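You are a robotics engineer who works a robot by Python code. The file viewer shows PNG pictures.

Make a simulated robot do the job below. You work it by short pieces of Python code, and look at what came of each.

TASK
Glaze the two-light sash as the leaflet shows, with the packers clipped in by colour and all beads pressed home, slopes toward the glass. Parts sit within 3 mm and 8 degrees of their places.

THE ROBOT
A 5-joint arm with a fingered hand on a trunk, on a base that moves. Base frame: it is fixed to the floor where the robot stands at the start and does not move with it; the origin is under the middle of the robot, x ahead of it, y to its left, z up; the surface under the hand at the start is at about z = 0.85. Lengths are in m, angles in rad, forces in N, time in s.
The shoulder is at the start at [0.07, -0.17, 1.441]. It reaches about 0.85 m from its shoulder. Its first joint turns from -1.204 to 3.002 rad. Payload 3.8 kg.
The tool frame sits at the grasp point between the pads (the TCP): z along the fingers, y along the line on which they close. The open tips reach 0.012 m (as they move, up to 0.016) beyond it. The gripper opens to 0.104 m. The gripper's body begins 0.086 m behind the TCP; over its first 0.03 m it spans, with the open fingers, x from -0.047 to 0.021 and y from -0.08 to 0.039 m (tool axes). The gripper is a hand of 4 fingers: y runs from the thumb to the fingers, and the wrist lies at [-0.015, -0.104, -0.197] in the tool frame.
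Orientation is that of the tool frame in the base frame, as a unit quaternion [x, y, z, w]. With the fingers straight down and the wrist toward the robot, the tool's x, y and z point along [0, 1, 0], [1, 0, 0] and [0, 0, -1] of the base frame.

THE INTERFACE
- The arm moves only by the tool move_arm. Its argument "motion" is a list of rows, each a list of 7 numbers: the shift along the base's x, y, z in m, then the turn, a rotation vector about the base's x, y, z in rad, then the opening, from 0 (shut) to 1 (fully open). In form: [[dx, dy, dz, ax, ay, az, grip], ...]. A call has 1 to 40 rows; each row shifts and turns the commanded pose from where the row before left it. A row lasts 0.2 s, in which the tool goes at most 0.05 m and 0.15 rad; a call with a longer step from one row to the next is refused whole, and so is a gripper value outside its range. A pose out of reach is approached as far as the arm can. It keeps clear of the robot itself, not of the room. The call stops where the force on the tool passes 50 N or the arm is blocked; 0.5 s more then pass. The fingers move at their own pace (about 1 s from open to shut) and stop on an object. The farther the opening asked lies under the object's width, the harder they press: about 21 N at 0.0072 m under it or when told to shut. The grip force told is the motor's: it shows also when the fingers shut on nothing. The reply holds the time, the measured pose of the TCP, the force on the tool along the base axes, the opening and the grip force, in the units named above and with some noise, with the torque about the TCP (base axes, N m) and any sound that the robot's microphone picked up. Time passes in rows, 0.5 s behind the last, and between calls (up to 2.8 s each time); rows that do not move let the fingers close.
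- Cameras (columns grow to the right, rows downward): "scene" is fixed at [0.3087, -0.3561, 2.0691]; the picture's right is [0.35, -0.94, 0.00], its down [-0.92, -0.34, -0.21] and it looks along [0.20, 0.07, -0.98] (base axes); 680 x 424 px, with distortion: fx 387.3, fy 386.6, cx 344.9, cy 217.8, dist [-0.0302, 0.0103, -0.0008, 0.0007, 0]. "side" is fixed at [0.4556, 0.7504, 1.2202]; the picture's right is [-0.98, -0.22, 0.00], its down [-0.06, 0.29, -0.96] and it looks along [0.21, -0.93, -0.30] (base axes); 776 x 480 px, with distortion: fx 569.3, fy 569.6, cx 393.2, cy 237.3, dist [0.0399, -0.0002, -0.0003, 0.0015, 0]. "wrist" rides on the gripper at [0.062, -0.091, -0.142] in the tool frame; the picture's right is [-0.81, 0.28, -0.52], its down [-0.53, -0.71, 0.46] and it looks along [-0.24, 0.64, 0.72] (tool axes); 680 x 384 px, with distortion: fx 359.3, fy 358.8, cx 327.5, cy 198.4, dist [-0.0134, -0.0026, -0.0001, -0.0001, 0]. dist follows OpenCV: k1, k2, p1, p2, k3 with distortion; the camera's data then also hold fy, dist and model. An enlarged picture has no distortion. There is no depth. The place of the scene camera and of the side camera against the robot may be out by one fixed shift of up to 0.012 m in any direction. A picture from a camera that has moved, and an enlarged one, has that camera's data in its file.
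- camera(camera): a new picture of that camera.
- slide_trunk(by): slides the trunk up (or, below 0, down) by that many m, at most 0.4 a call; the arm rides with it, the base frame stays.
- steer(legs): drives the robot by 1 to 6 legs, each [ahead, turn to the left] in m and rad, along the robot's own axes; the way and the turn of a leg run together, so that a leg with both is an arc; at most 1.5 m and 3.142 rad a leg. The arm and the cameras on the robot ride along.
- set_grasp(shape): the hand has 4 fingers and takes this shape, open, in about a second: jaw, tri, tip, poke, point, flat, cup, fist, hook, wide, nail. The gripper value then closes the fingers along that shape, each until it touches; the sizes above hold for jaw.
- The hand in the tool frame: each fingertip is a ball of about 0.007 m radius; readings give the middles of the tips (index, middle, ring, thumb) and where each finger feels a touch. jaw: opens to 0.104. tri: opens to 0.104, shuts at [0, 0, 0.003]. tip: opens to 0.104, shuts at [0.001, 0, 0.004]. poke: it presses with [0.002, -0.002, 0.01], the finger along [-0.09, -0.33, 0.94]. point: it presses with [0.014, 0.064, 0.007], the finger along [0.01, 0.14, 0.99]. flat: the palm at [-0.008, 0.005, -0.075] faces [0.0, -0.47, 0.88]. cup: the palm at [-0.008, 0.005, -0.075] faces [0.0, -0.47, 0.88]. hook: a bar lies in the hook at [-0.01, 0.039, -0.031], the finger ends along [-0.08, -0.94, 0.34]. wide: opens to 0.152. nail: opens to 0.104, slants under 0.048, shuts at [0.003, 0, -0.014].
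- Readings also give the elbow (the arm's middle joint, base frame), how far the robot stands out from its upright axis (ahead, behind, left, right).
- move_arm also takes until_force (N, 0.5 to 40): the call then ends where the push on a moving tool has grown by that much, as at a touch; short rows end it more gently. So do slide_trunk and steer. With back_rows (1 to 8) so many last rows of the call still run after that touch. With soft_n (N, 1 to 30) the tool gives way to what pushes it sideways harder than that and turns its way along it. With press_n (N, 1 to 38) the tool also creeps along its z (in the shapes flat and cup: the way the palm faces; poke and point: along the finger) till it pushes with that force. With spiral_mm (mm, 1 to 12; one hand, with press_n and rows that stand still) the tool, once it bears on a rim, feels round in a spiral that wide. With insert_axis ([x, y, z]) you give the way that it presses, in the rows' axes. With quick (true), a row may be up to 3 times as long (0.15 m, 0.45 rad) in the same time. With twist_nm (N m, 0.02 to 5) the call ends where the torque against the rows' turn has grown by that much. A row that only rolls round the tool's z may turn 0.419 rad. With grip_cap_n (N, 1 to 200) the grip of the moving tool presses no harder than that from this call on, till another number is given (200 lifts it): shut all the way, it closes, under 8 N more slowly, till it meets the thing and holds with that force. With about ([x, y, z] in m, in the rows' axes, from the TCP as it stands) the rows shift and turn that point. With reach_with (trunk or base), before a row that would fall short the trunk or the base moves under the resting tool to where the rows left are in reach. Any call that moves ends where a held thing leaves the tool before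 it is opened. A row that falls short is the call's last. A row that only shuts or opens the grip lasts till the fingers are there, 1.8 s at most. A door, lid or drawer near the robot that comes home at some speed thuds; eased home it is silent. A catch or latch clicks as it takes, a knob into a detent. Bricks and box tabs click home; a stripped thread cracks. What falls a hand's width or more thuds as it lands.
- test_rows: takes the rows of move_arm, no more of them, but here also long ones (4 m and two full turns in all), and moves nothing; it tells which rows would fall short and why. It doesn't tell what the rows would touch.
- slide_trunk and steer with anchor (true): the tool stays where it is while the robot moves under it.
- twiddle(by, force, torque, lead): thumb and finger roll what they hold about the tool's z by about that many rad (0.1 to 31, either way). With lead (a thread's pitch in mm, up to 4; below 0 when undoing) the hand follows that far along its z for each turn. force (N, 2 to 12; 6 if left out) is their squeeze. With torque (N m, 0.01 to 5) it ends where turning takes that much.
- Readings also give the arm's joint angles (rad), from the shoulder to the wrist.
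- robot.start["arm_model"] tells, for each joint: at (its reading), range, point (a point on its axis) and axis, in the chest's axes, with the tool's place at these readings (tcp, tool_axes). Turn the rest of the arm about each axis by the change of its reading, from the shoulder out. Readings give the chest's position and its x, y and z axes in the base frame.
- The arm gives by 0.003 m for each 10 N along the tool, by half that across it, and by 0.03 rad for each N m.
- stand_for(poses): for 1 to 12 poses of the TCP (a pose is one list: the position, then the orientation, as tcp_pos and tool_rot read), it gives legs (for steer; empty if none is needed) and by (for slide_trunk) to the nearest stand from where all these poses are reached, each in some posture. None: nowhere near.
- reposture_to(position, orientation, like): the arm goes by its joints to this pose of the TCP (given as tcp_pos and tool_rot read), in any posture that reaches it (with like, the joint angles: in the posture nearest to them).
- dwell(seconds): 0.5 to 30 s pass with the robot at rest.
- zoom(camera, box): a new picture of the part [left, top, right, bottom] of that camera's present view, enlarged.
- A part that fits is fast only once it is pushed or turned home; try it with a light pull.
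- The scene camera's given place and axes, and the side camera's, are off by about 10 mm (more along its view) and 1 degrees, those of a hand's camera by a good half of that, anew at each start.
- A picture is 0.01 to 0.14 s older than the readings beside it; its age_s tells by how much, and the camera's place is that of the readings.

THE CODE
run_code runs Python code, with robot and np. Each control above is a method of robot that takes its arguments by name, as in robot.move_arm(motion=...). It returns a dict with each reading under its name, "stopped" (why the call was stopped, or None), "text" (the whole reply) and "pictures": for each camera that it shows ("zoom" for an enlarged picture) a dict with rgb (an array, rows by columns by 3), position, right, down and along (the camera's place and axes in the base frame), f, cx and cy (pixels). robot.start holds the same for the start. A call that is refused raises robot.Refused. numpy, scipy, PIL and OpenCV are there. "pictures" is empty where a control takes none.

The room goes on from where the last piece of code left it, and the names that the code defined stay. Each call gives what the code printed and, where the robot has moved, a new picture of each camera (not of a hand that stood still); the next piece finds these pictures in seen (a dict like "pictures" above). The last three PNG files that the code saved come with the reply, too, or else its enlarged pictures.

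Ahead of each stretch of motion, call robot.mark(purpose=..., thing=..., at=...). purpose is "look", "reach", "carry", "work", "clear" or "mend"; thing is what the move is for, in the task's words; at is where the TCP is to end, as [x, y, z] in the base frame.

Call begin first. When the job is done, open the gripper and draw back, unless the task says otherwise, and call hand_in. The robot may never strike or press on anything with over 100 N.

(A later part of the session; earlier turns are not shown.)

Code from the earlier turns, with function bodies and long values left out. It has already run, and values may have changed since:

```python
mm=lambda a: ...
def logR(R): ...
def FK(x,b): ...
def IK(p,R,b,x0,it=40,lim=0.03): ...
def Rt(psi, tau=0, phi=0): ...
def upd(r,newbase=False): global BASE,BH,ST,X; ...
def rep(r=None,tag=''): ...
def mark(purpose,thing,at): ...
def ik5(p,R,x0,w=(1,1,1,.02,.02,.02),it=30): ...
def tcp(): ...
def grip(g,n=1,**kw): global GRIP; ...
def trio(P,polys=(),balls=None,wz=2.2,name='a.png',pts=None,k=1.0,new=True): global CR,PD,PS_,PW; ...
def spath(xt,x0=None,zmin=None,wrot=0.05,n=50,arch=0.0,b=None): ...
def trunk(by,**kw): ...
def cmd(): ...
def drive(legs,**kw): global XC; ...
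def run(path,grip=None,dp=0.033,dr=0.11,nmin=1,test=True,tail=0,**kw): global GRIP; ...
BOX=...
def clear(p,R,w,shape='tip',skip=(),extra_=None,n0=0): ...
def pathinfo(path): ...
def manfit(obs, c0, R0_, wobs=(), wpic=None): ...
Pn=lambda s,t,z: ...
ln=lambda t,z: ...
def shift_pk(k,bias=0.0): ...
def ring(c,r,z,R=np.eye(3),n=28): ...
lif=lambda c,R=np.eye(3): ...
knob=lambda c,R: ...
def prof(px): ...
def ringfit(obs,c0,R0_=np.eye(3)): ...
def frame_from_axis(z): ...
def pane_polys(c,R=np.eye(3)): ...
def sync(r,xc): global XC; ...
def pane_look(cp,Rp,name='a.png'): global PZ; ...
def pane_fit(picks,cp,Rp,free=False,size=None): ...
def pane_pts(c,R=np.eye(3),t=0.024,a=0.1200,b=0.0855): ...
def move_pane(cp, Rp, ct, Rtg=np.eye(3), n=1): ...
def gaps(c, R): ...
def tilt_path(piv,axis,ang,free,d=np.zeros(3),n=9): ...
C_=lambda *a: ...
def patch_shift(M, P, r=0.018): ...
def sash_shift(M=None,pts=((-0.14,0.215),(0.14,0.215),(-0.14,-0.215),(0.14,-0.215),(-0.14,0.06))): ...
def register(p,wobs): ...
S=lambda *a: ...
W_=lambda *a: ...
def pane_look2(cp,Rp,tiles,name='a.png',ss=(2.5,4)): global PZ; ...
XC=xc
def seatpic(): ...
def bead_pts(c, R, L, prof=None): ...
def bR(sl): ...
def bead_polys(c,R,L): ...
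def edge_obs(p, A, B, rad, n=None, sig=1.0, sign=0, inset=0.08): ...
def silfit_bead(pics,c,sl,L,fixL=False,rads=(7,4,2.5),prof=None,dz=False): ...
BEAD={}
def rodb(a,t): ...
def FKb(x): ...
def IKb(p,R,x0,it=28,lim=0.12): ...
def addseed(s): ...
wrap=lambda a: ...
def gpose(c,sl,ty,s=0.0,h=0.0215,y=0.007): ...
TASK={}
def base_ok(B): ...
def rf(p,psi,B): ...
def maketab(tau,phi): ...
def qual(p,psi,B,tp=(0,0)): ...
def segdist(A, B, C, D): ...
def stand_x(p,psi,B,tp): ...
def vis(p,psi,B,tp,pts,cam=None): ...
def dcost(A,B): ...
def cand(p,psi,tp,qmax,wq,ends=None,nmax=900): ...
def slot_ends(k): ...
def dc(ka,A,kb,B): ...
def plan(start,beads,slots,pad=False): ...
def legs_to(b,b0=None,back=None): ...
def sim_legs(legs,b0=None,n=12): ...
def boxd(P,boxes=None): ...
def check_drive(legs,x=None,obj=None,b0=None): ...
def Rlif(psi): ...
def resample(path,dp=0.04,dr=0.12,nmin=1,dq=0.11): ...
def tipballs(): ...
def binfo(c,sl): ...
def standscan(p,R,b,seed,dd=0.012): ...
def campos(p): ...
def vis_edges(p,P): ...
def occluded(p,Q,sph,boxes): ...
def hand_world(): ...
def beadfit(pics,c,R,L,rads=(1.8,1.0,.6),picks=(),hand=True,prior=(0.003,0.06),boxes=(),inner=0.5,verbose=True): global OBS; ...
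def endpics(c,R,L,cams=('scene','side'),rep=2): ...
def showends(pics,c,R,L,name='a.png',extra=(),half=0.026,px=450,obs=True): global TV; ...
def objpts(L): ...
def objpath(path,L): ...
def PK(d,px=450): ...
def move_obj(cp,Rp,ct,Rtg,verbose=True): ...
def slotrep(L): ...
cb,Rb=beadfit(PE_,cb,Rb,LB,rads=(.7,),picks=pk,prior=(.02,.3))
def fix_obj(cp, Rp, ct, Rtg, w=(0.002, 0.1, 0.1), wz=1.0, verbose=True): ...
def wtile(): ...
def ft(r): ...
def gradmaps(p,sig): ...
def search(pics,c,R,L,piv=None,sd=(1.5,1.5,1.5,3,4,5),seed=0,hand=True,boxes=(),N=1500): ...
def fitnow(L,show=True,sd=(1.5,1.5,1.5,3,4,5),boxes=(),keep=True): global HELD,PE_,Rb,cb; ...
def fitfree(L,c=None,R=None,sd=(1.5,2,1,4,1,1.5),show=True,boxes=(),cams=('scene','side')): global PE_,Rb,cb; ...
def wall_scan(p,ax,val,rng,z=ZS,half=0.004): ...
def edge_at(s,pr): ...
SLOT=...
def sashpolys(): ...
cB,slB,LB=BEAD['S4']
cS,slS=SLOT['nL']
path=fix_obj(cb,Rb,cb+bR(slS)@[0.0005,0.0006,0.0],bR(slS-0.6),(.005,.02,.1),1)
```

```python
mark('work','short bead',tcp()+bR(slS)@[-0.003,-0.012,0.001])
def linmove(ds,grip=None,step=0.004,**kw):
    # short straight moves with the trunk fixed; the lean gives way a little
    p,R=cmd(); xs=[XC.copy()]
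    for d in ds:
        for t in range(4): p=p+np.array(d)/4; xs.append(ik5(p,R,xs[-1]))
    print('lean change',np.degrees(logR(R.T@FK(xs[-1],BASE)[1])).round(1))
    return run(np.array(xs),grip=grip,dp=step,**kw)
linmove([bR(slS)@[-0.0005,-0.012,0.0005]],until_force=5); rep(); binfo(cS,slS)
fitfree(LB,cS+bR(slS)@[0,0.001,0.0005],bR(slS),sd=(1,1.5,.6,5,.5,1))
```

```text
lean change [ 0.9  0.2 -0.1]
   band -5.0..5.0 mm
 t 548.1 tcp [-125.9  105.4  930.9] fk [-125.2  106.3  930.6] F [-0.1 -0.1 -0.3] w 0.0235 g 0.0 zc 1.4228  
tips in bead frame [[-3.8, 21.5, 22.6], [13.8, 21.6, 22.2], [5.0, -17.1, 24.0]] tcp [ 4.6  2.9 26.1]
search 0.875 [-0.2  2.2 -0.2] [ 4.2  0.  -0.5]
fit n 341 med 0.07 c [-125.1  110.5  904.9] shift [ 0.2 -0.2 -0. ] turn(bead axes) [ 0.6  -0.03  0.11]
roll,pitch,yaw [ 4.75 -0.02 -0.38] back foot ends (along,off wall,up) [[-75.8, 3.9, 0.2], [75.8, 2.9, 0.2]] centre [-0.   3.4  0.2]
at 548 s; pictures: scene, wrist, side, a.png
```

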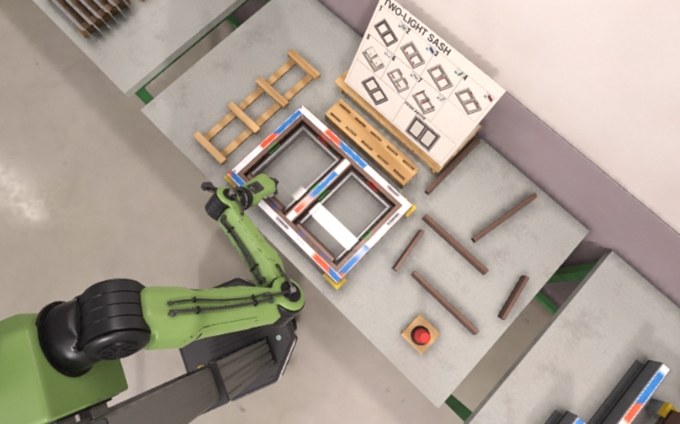

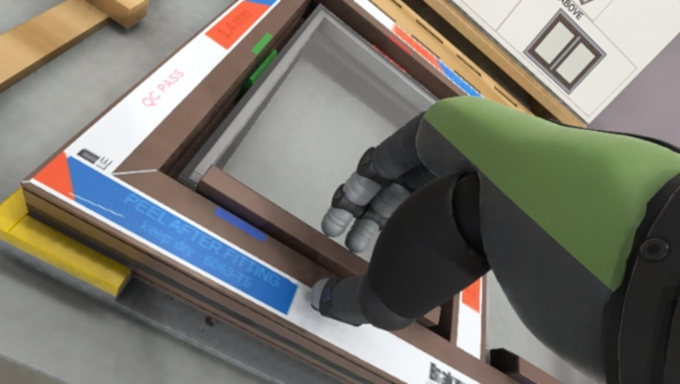

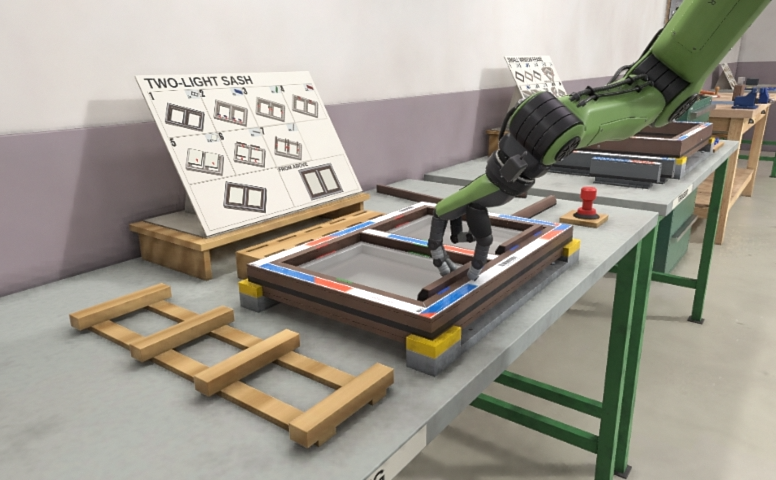

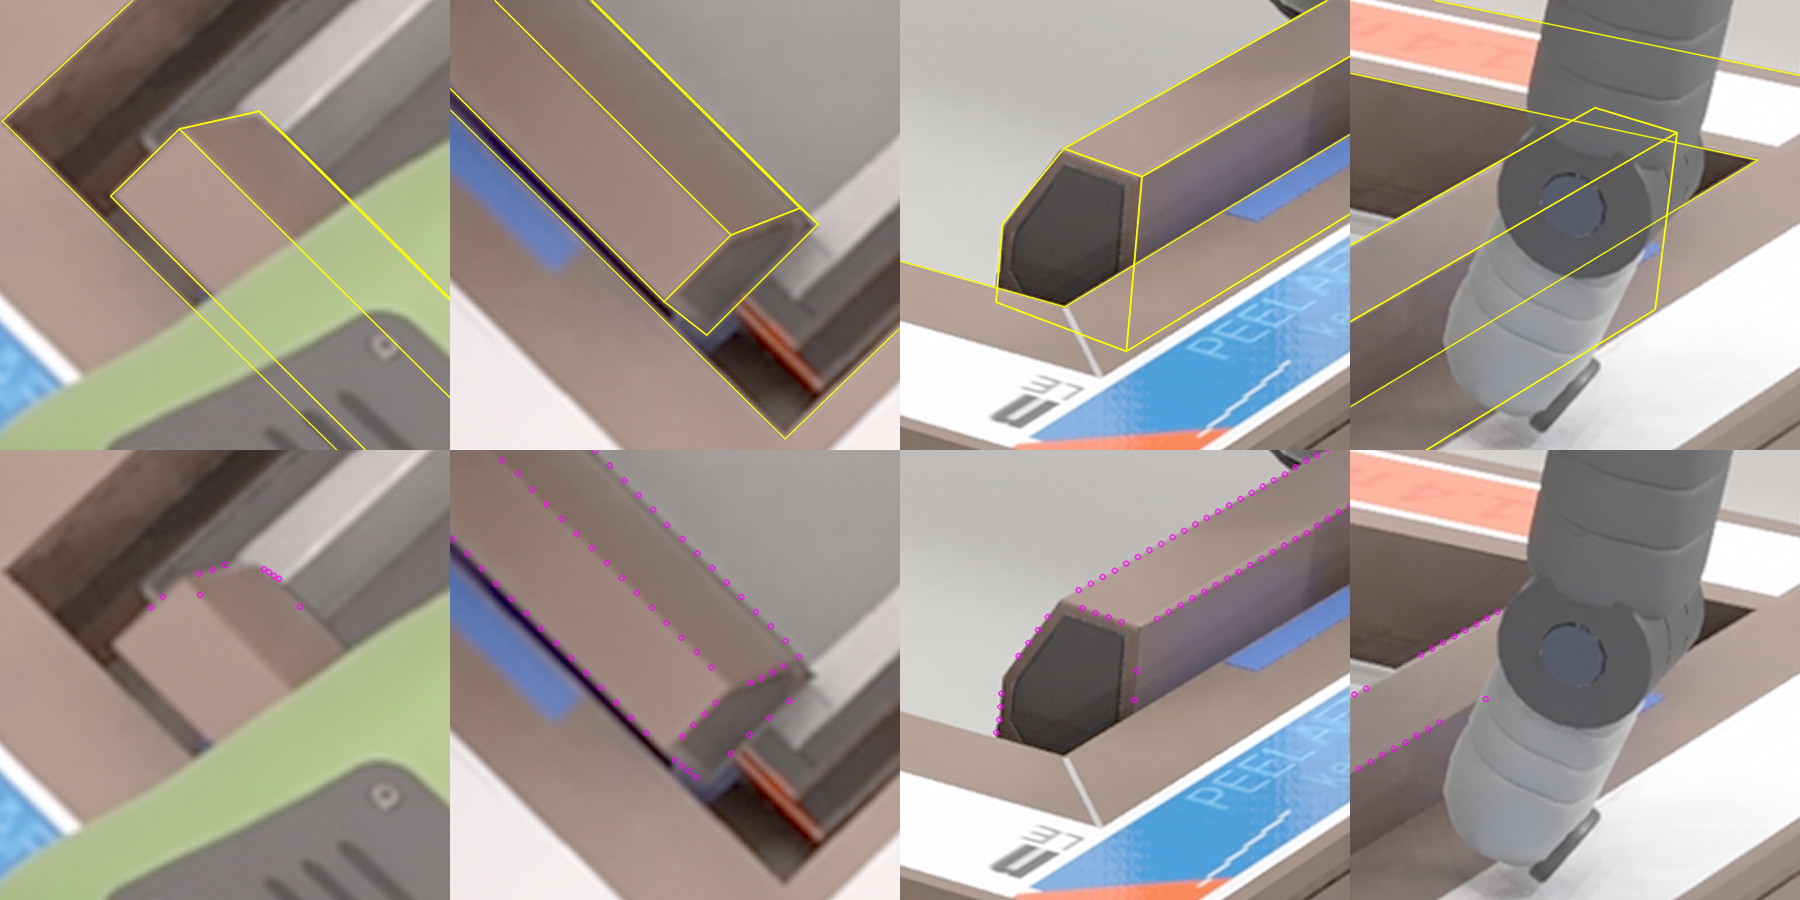

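```python
B_=bR(slS)
linmove([B_@[0,-0.0025,0],B_@[0,0.0005,0.005],B_@[-0.001,-0.003,0.003],B_@[-0.001,-0.0035,0.001]],step=0.005); rep(); binfo(cS,slS)
trunk(-0.008,until_force=9); rep(); binfo(cS,slS)
fitfree(LB,cS+bR(slS)@[0,0.001,0.0005],bR(slS),sd=(1,1.5,.6,3,.5,1))
```

```text
lean change [ 0.2  0.  -0. ]
   band -5.0..5.0 mm
 t 549.7 tcp [-134.5  107.8  938.7] fk [-134.   108.3  938.8] F [-0.5 -0.3  0.3] w 0.0234 g 0.0 zc 1.4224  {'touch': [None, [-0.0039, 0.0166, 0.0123], None, None]}
tips in bead frame [[-6.3, 12.8, 30.5], [11.3, 13.0, 29.9], [2.5, -25.7, 31.8]] tcp [ 2.4 -5.8 34. ]
 t 551.0 tcp [-132.2  107.5  933.5] fk [-132.5  108.3  933. ] F [ 3.6 -2.1  6.3] w 0.025 g 0.0 zc 1.4177  {'touch': [[0.0085, 0.016, 0.0072], [-0.0061, 0.0186, 0.0111], None, None]}
tips in bead frame [[-5.9, 15.2, 25.3], [10.5, 17.1, 24.2], [2.9, -23.3, 26.5]] tcp [ 2.6 -3.8 28.5]
search 0.842 [-0.4 -0.4 -1.1] [3.6 0.3 0.3]
fit n 308 med 0.08 c [-127.3  110.4  904.4] shift [ 0.6 -0.4  0.3] turn(bead axes) [ 2.35 -0.33 -0.2 ]
roll,pitch,yaw [ 5.98 -0.05  0.08] back foot ends (along,off wall,up) [[-75.7, 1.1, -0.4], [75.8, 1.3, -0.2]] centre [ 0.   1.2 -0.3]
at 551 s; pictures: scene, wrist, side, a.png
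```

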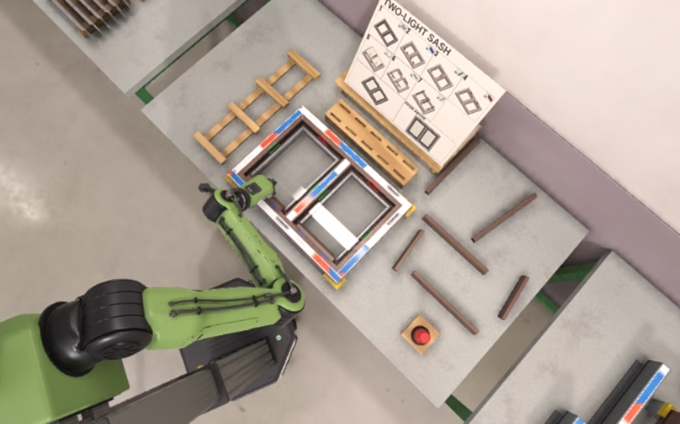

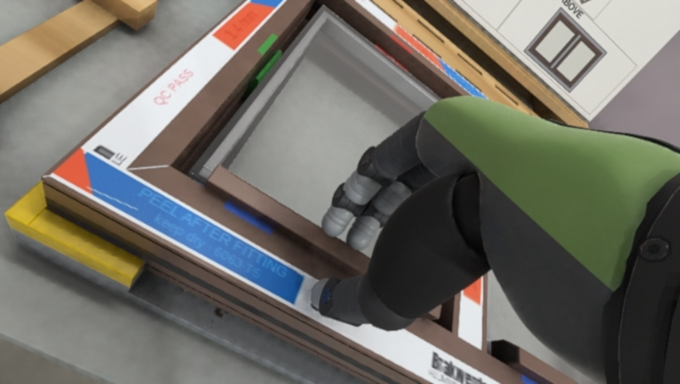

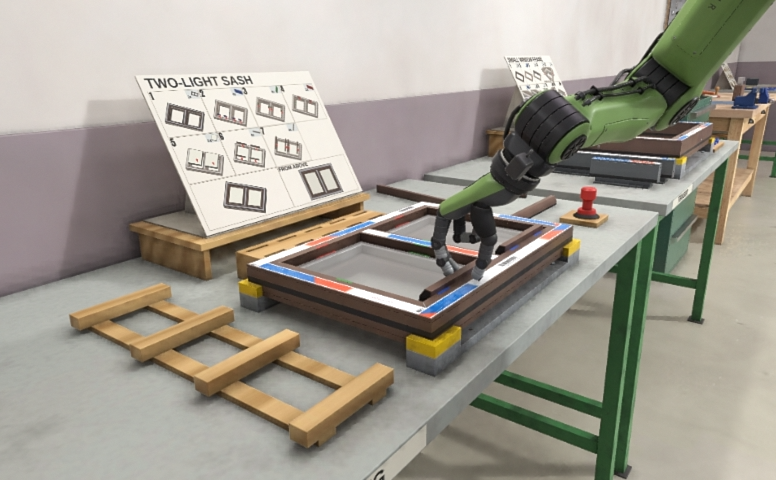

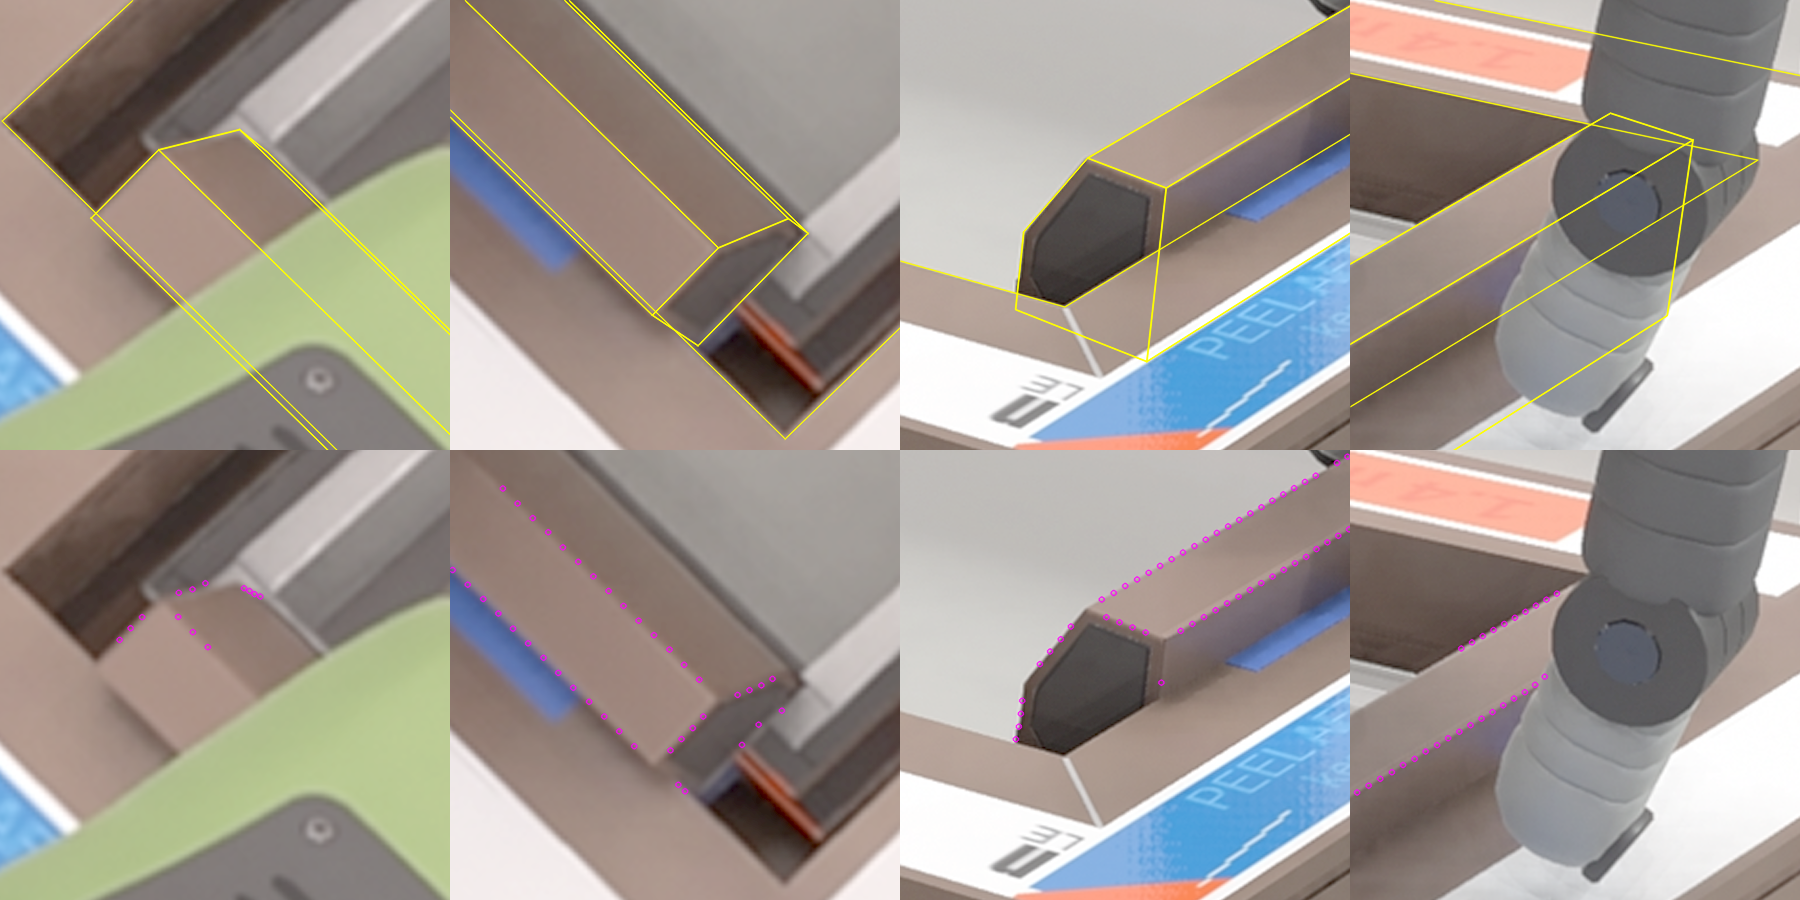

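```python
linmove([B_@[0,0.003,-0.0007]],step=0.002,until_force=10); rep(); binfo(cS,slS)
fitfree(LB,cS+bR(slS)@[0,0.001,0.0005],bR(slS),sd=(1,1.5,.6,3,.5,1))
```

```text
lean change [-0.2 -0.   0. ]
   band -5.0..5.0 mm
 t 551.9 tcp [-128.9  109.2  930.6] fk [-129.7  108.5  930.8] F [1.9 1.2 2.3] w 0.0239 g 0.1 zc 1.417  {'touch': [None, [-0.008, 0.0159, 0.0105], None, None]}
tips in bead frame [[-6.8, 18.7, 22.2], [10.0, 18.6, 22.0], [1.2, -20.0, 23.6]] tcp [ 1.6 -0.8 26. ]
search 0.874 [ 0.1 -0.7 -0.1] [ 2.8 -0.3  0. ]
fit n 332 med 0.08 c [-127.9  110.3  904.9] shift [ 0.4 -0.1 -0.2] turn(bead axes) [0.65 0.31 0.09]
roll,pitch,yaw [ 3.47 -0.01  0.12] back foot ends (along,off wall,up) [[-75.6, 0.5, 0.2], [76.0, 0.8, 0.2]] centre [0.2 0.6 0.2]
at 552 s; pictures: scene, wrist, side, a.png
```

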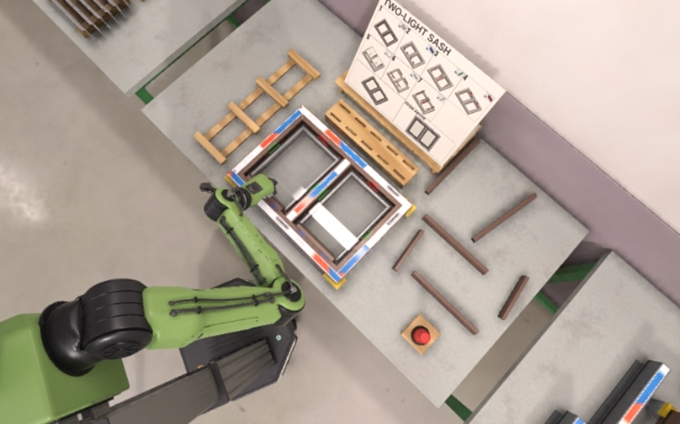

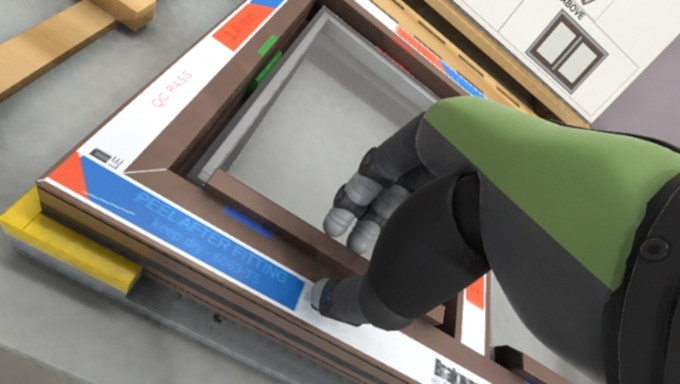

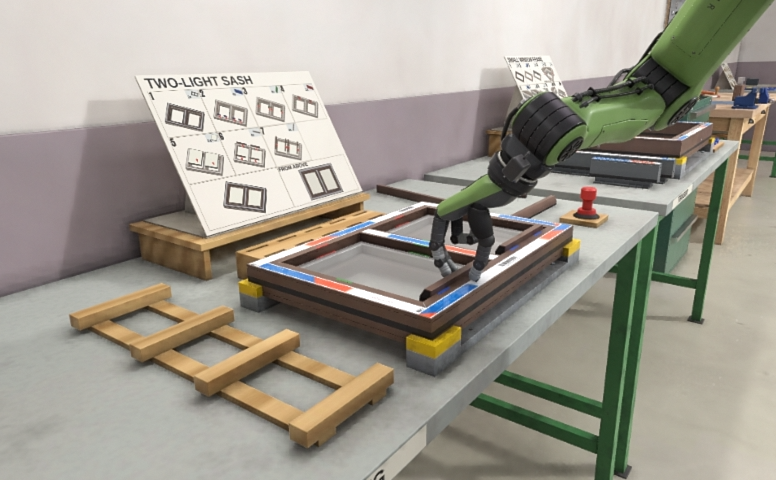

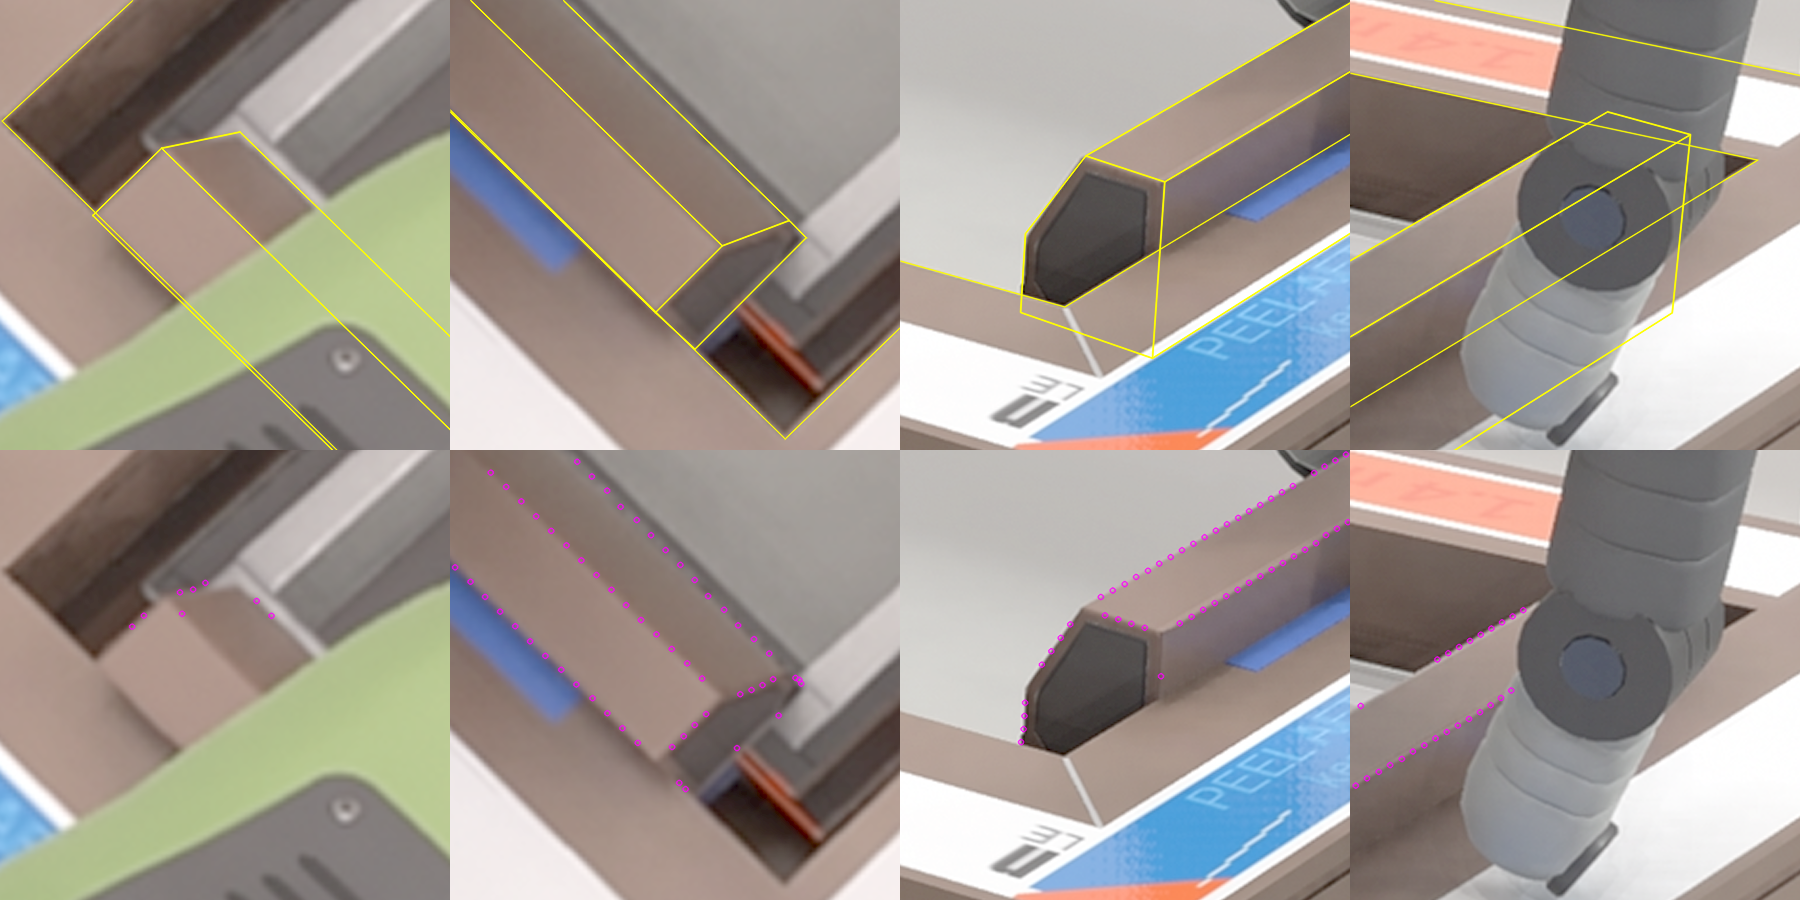

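```python
t_=(tcp()-cS)@B_; print(mm(t_))
linmove([B_@[0,0.001,0.006],B_@[0,0.002,0.005]],step=0.006)
t_=(tcp()-cS)@B_
linmove([B_@[-t_[0],0.0065-t_[1],0]],grip=0.0,step=0.006,tail=4,grip_cap_n=200); rep(); binfo(cS,slS)
```

```text
[ 1.6 -0.8 26. ]
lean change [-1.  -0.2  0.2]
   band -5.0..5.0 mm
lean change [-0.4 -0.1  0.1]
   band -5.0..5.0 mm
 t 554.9 tcp [-120.6  110.   940.5] fk [-121.5  109.5  940.1] F [-0.7 -0.5 -0.2] w 0.0001 g 20.8 zc 1.4176  
tips in bead frame [[-10.0, 9.8, 32.7], [8.3, 10.0, 32.6], [-0.0, 3.9, 33.7]] tcp [ 0.7  7.4 35.6]
at 555 s; pictures: scene, wrist, side
```

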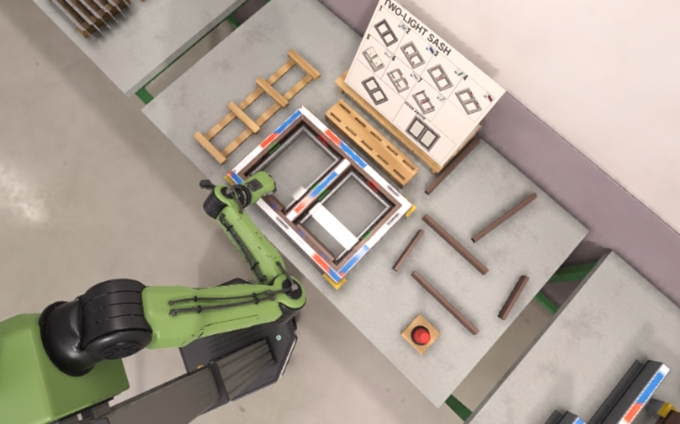

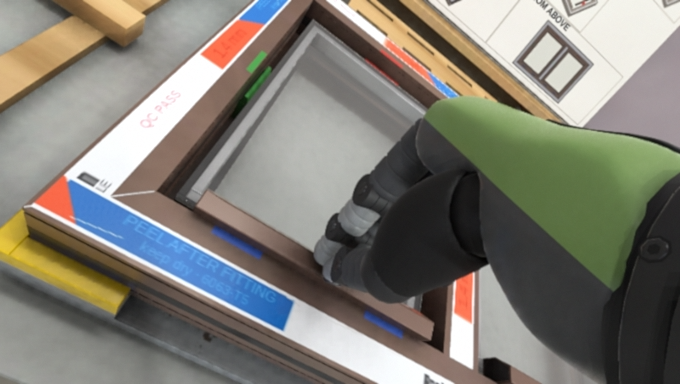

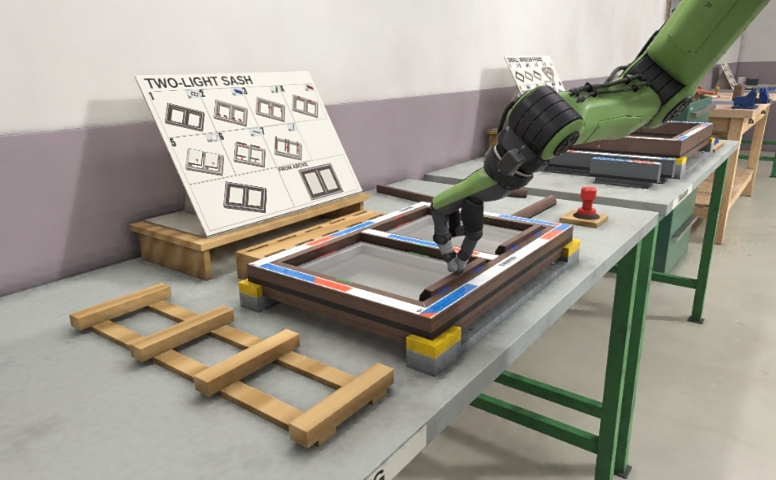

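```python
trunk(-0.010,until_force=14); rep(); binfo(cS,slS)
fitfree(LB,cS+bR(slS)@[0,0.0005,0.0005],bR(slS),sd=(.7,.7,.6,2,.3,.5))
```

```text
>> heard: snap
 t 556.9 tcp [-121.1  112.8  937.6] fk [-120.9  113.3  937.7] F [-0.7  0.   2.1] w 0.0001 g 18.1 zc 1.4089 the force on the tool changed by as much as was asked; the commanded pose is now the measured one {'heard': 'snap'}
tips in bead frame [[-11.3, 10.9, 28.6], [6.4, 6.6, 30.4], [-3.6, 10.0, 33.5]] tcp [-2.6  7.5 33. ]
search 0.818 [-0.3 -0.1 -0. ] [ 2.3  0.  -0.1]
fit n 298 med 0.09 c [-127.7  110.   905.3] shift [ 0.4 -0.7  0.1] turn(bead axes) [ 1.53 -0.    0.16]
roll,pitch,yaw [ 3.83 -0.01  0.02] back foot ends (along,off wall,up) [[-75.4, 0.7, 0.6], [76.2, 0.8, 0.6]] centre [0.4 0.8 0.6]
at 557 s; pictures: scene, wrist, side, a.png
```

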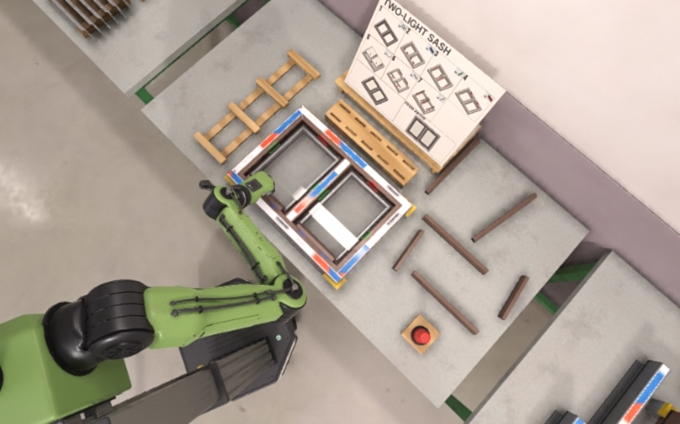

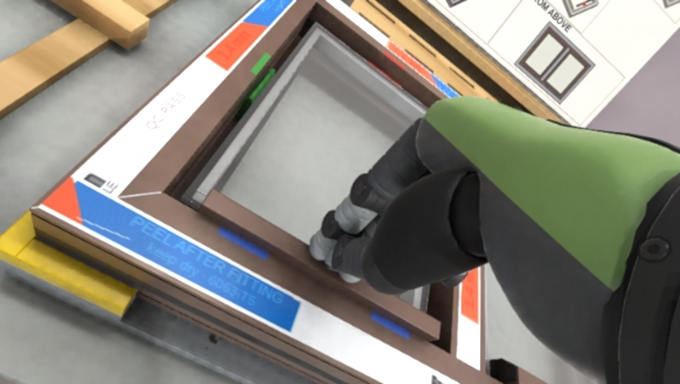

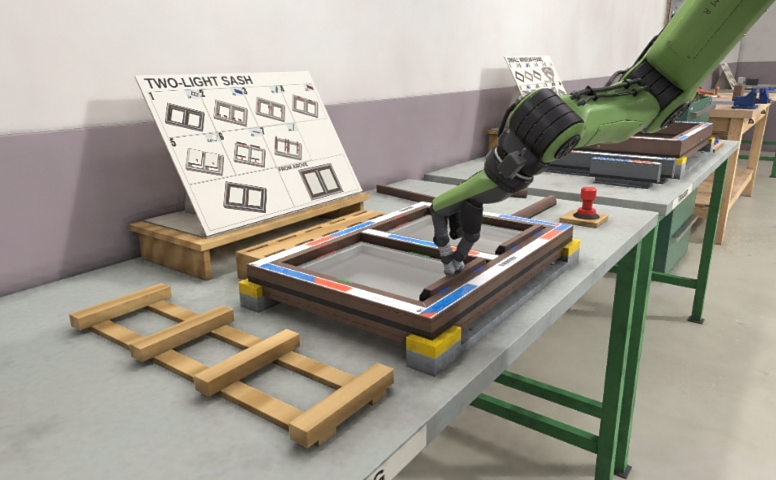

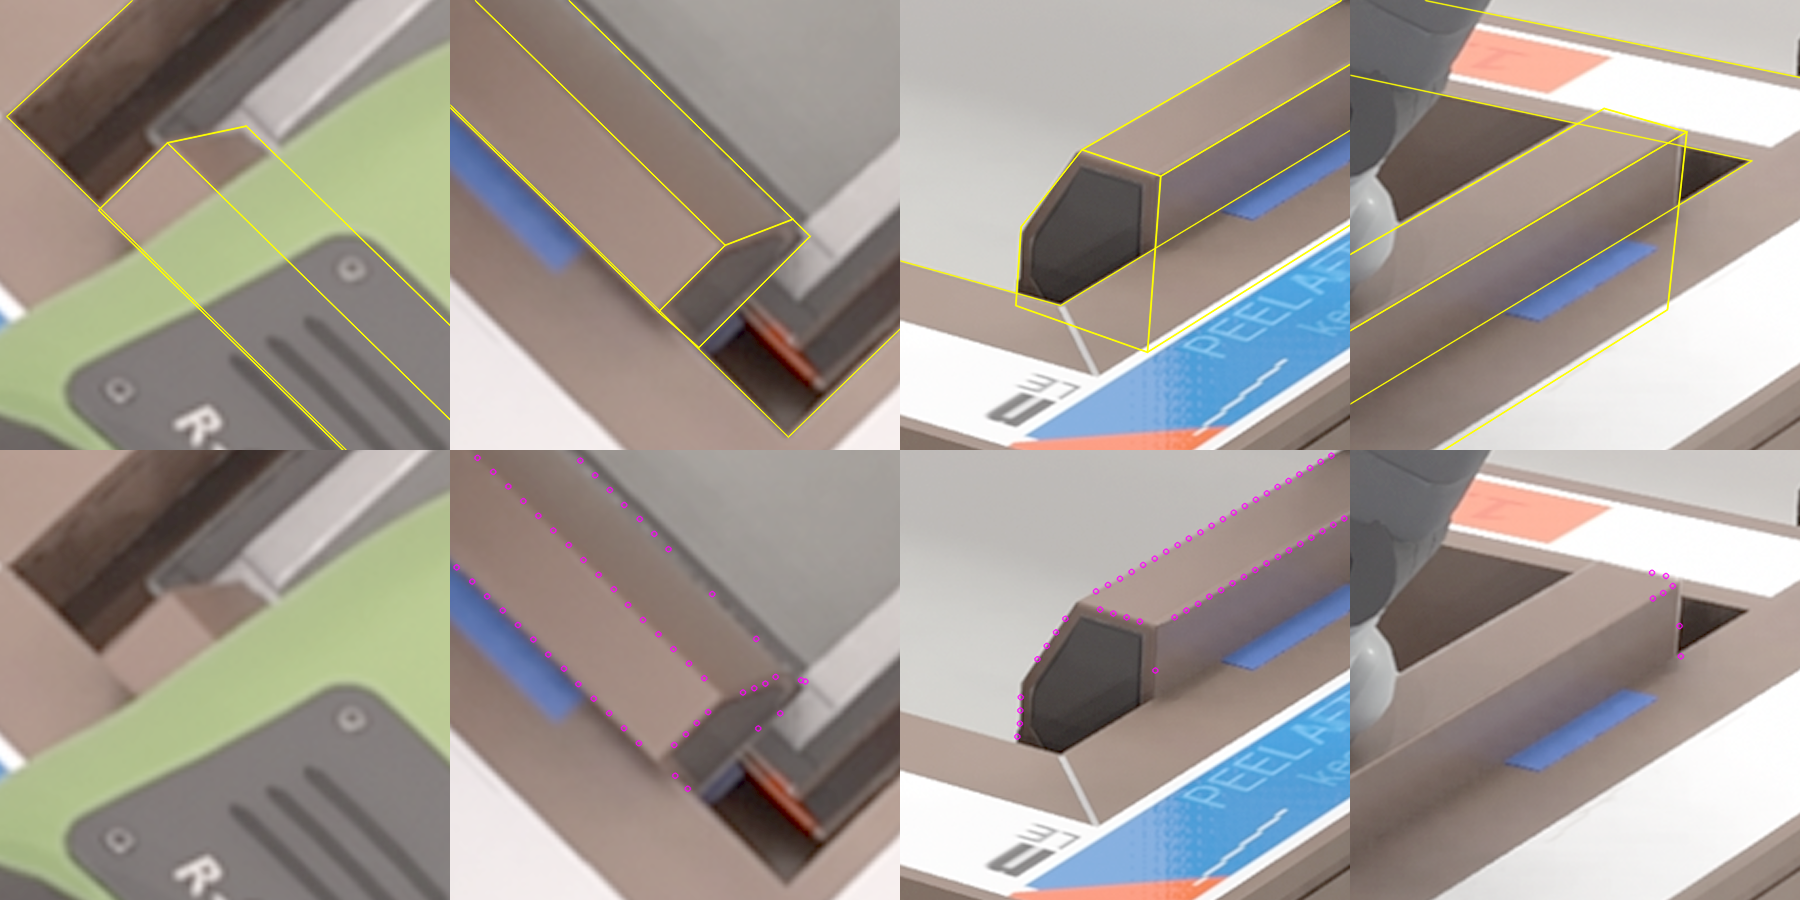

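```python
for k,(c,sl) in SLOT.items():
    for ty in 'FT': TASK[k,ty]=gpose(c,sl,ty)
PHI=10
def Tpose(k,s=0.0,phi=PHI,tau=0):
    c,sl,L=BEAD[k]; p,psi=gpose(c,sl,'T',s=s,h=0.0105+0.003+0.022*np.sin(np.radians(phi)),y=0.009); return p,Rt(psi,tau,phi)
pG,RG=Tpose('S1'); print(mm(pG),clear(pG,RG,0.03,'jaw',skip=('table',)))
for b in([BASE[0],BASE[1],50],[BASE[0],BASE[1],45],[BASE[0],BASE[1],55],[-0.62,-0.02,45],[-0.60,0.0,45],[-0.58,0.03,45],[-0.56,0.06,40],[-0.56,0.06,30]):
    standscan(pG,RG,b,[0.24,0.84,0.62,-1.3,1.87,1.38])
cS,slS=SLOT['fL']; Hh=(RG.T@(BEAD['S1'][0]-pG),RG.T@bR(BEAD['S1'][1])); RT=bR(slS)@Hh[1].T; pT=cS+[-0.002,0,0.006]-RT@Hh[0]; print(mm(pT))
for b in([-0.55,0.075,50],[-0.56,0.06,45],[-0.56,0.06,40],[-0.58,0.03,45],[-0.52,0.1,40],[-0.52,0.1,45]):
    standscan(pT,RT,b,[-0.15,0.79,1.72,-1.11,1.19,1.37])
```

```text
[  65.7 -322.1  867.3] [('right', (17.9, 33)), ('lipR', (57.6, 32)), ('far', (57.9, 33))]
[-0.645 -0.048 50.   ] [ 0.3   0.82  0.51 -1.25  1.87  1.39] [(1.393, 1.4), (1.409, 1.3), (1.375, 1.6), (1.394, 1.4), (1.39, 1.4)]
[-0.645 -0.048 45.   ] [ 0.27  0.83  0.82 -1.47  1.82  1.35] [(1.347, 1.7), (1.365, 1.5), (1.326, 2.0), (1.354, 1.7), (1.339, 1.8)]
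[-0.645 -0.048 55.   ] [ 0.37  0.84  0.2  -1.05  1.88  1.41] [(1.408, 1.4), (1.424, 1.3), (1.391, 1.5), (1.405, 1.4), (1.411, 1.4)]
[-0.62 -0.02 45.  ] [ 0.22  0.8   0.7  -1.32  1.88  1.4 ] [(1.395, 1.3), (1.41, 1.2), (1.38, 1.4), (1.399, 1.3), (1.391, 1.3)]
[-0.6  0.  45. ] [ 0.18  0.78  0.63 -1.22  1.91  1.42] [(1.424, 1.1), (1.436, 1.0), (1.41, 1.2), (1.426, 1.1), (1.421, 1.1)]
[-0.58  0.03 45.  ] [ 0.16  0.77  0.51 -1.08  1.93  1.45] [(1.448, 1.0), (1.459, 0.9), (1.436, 1.1), (1.448, 1.0), (1.447, 1.0)]
[-0.56  0.06 40.  ] [ 0.1   0.77  0.68 -1.15  1.9   1.44] [(1.44, 0.9), (1.45, 0.8), (1.429, 1.0), (1.442, 0.9), (1.437, 0.9)]
[-0.56  0.06 30.  ] [ 0.12  0.81  1.19 -1.56  1.75  1.33] [(1.333, 1.5), (1.347, 1.4), (1.316, 1.7), (1.342, 1.4), (1.322, 1.6)]
[118.9 110.4 928. ]
[-0.55   0.075 50.   ] [-0.1   0.73  1.68 -1.11  1.13  1.39] [(1.388, 1.1), (1.38, 1.1), (1.396, 1.1), (1.398, 1.1), (1.376, 1.2)]
[-0.56  0.06 45.  ] [ 0.1   0.62  1.72 -1.25  0.91  1.34] [(1.339, 1.7), (1.331, 1.7), (1.346, 1.7), (1.357, 1.5), (1.319, 1.9)]
[-0.56  0.06 40.  ] [ 0.26  0.53  1.81 -1.44  0.73  1.28] [(1.275, 2.7), (1.267, 2.8), (1.283, 2.6), (1.304, 2.3), (1.24, 3.4)]
[-0.58  0.03 45.  ] [ 0.25  0.58  1.7  -1.36  0.81  1.29] [(1.295, 2.3), (1.288, 2.3), (1.301, 2.3), (1.319, 2.0), (1.265, 2.8)]
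[-0.52  0.1  40.  ] [ 0.02  0.6   1.89 -1.31  0.88  1.33] [(1.33, 1.7), (1.321, 1.7), (1.338, 1.7), (1.348, 1.6), (1.309, 2.0)]
[-0.52  0.1  45.  ] [-0.12  0.7   1.84 -1.2   1.06  1.36] [(1.364, 1.3), (1.356, 1.3), (1.373, 1.3), (1.376, 1.2), (1.351, 1.4)]
at 557 s; pictures: none, as the robot has not moved
```

```python
BOX['b_n']=np.array([[-0.129,-0.186,0.9],[-0.110,0.187,0.9275]])
mark('clear','short bead',tcp()+[0,0,0.06]); trunk(1.47-XC[5])
cB,slB,LB=BEAD['S1']; mark('reach','short bead',pG)
lg=[[0,np.radians(48)-BASE[2]]]; check_drive(lg); drive(lg)
xt,e=IK(pG,RG,BASE,np.array([0.28,0.82,0.65,-1.35,1.85,1.38])); print(xt.round(3),e)
path=spath(xt,XC,zmin=0.958); print(pathinfo(path),len(resample(path,.033,.11)))
print(min(clear(*FK(x,BASE)[:2],0.03,'jaw')[0][1][0] for x in path))
```

```text
legs [[0.0, -19.491]] end [-0.645 -0.048] 48.0 arm 0.209 base 0.285 obj 0.059 umax -0.097 tcp [-97.4 -71.3 998.5]
base [-0.6449 -0.0479] 47.73
 t 560.6 tcp [-97.4 -73.1 998. ] fk [-97.5 -73.7 998.2] F [ 0.7  0.7 -0.1] w 0.0001 g 21.1 zc 1.4711  
[ 0.284  0.819  0.648 -1.345  1.857  1.376] 1.5553432654523443e-10
{'zmin': 0.958, 'zmax': 0.998, 'end': [65.7, -322.1, 962.2], 'clear': 0.146, 'tilt': 11.6, 'jump': 0.051} 15
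24.3
at 561 s; pictures: scene, wrist, side
```

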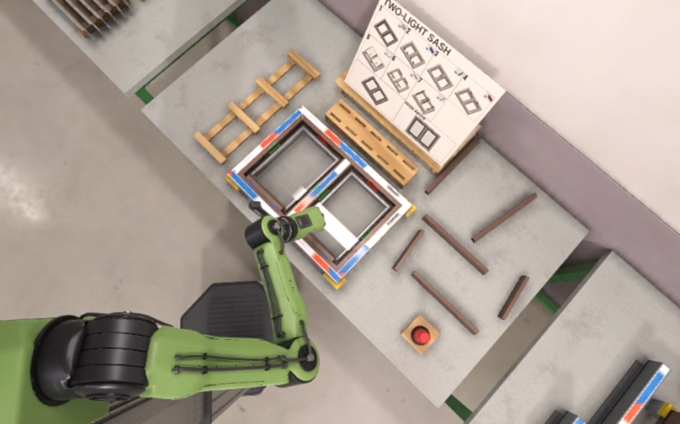

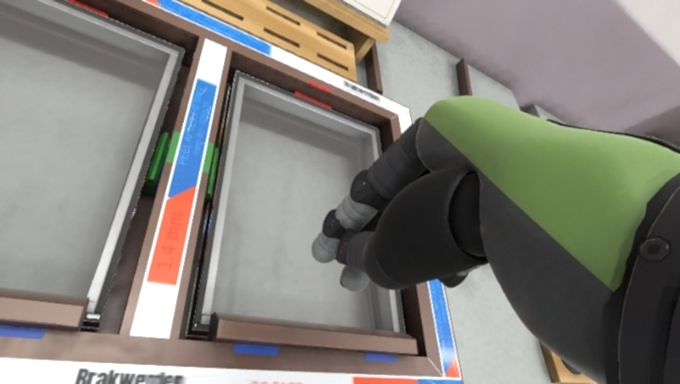

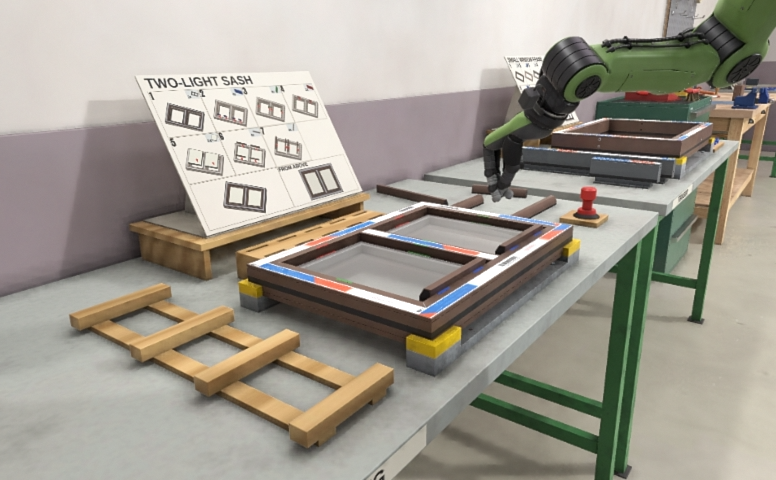

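```python
run(path,grip=0.30); rep()
trunk(xt[5]+0.024-XC[5]); rep(); binfo(cB,slB)
trio(pG,polys=bead_polys(cB,bR(slB),LB),k=1.3,wz=1.6)
```

```text
band -5.0..5.0 mm
 t 564.9 tcp [  67.  -324.5  961.2] fk [  66.7 -323.2  962. ] F [ 0.2 -0.4  0.3] w 0.0313 g 0.1 zc 1.4705  
 t 566.3 tcp [  65.7 -323.4  892.1] fk [  65.6 -324.   891.4] F [0.2 0.4 0.2] w 0.0313 g 0.0 zc 1.4003  
tips in bead frame [[8.5, -14.4, 41.8], [-9.1, -15.2, 42.5], [-0.1, 29.9, 34.7]] tcp [-0.3  7.4 41.8]
at 566 s; pictures: scene, wrist, side, a.png
```

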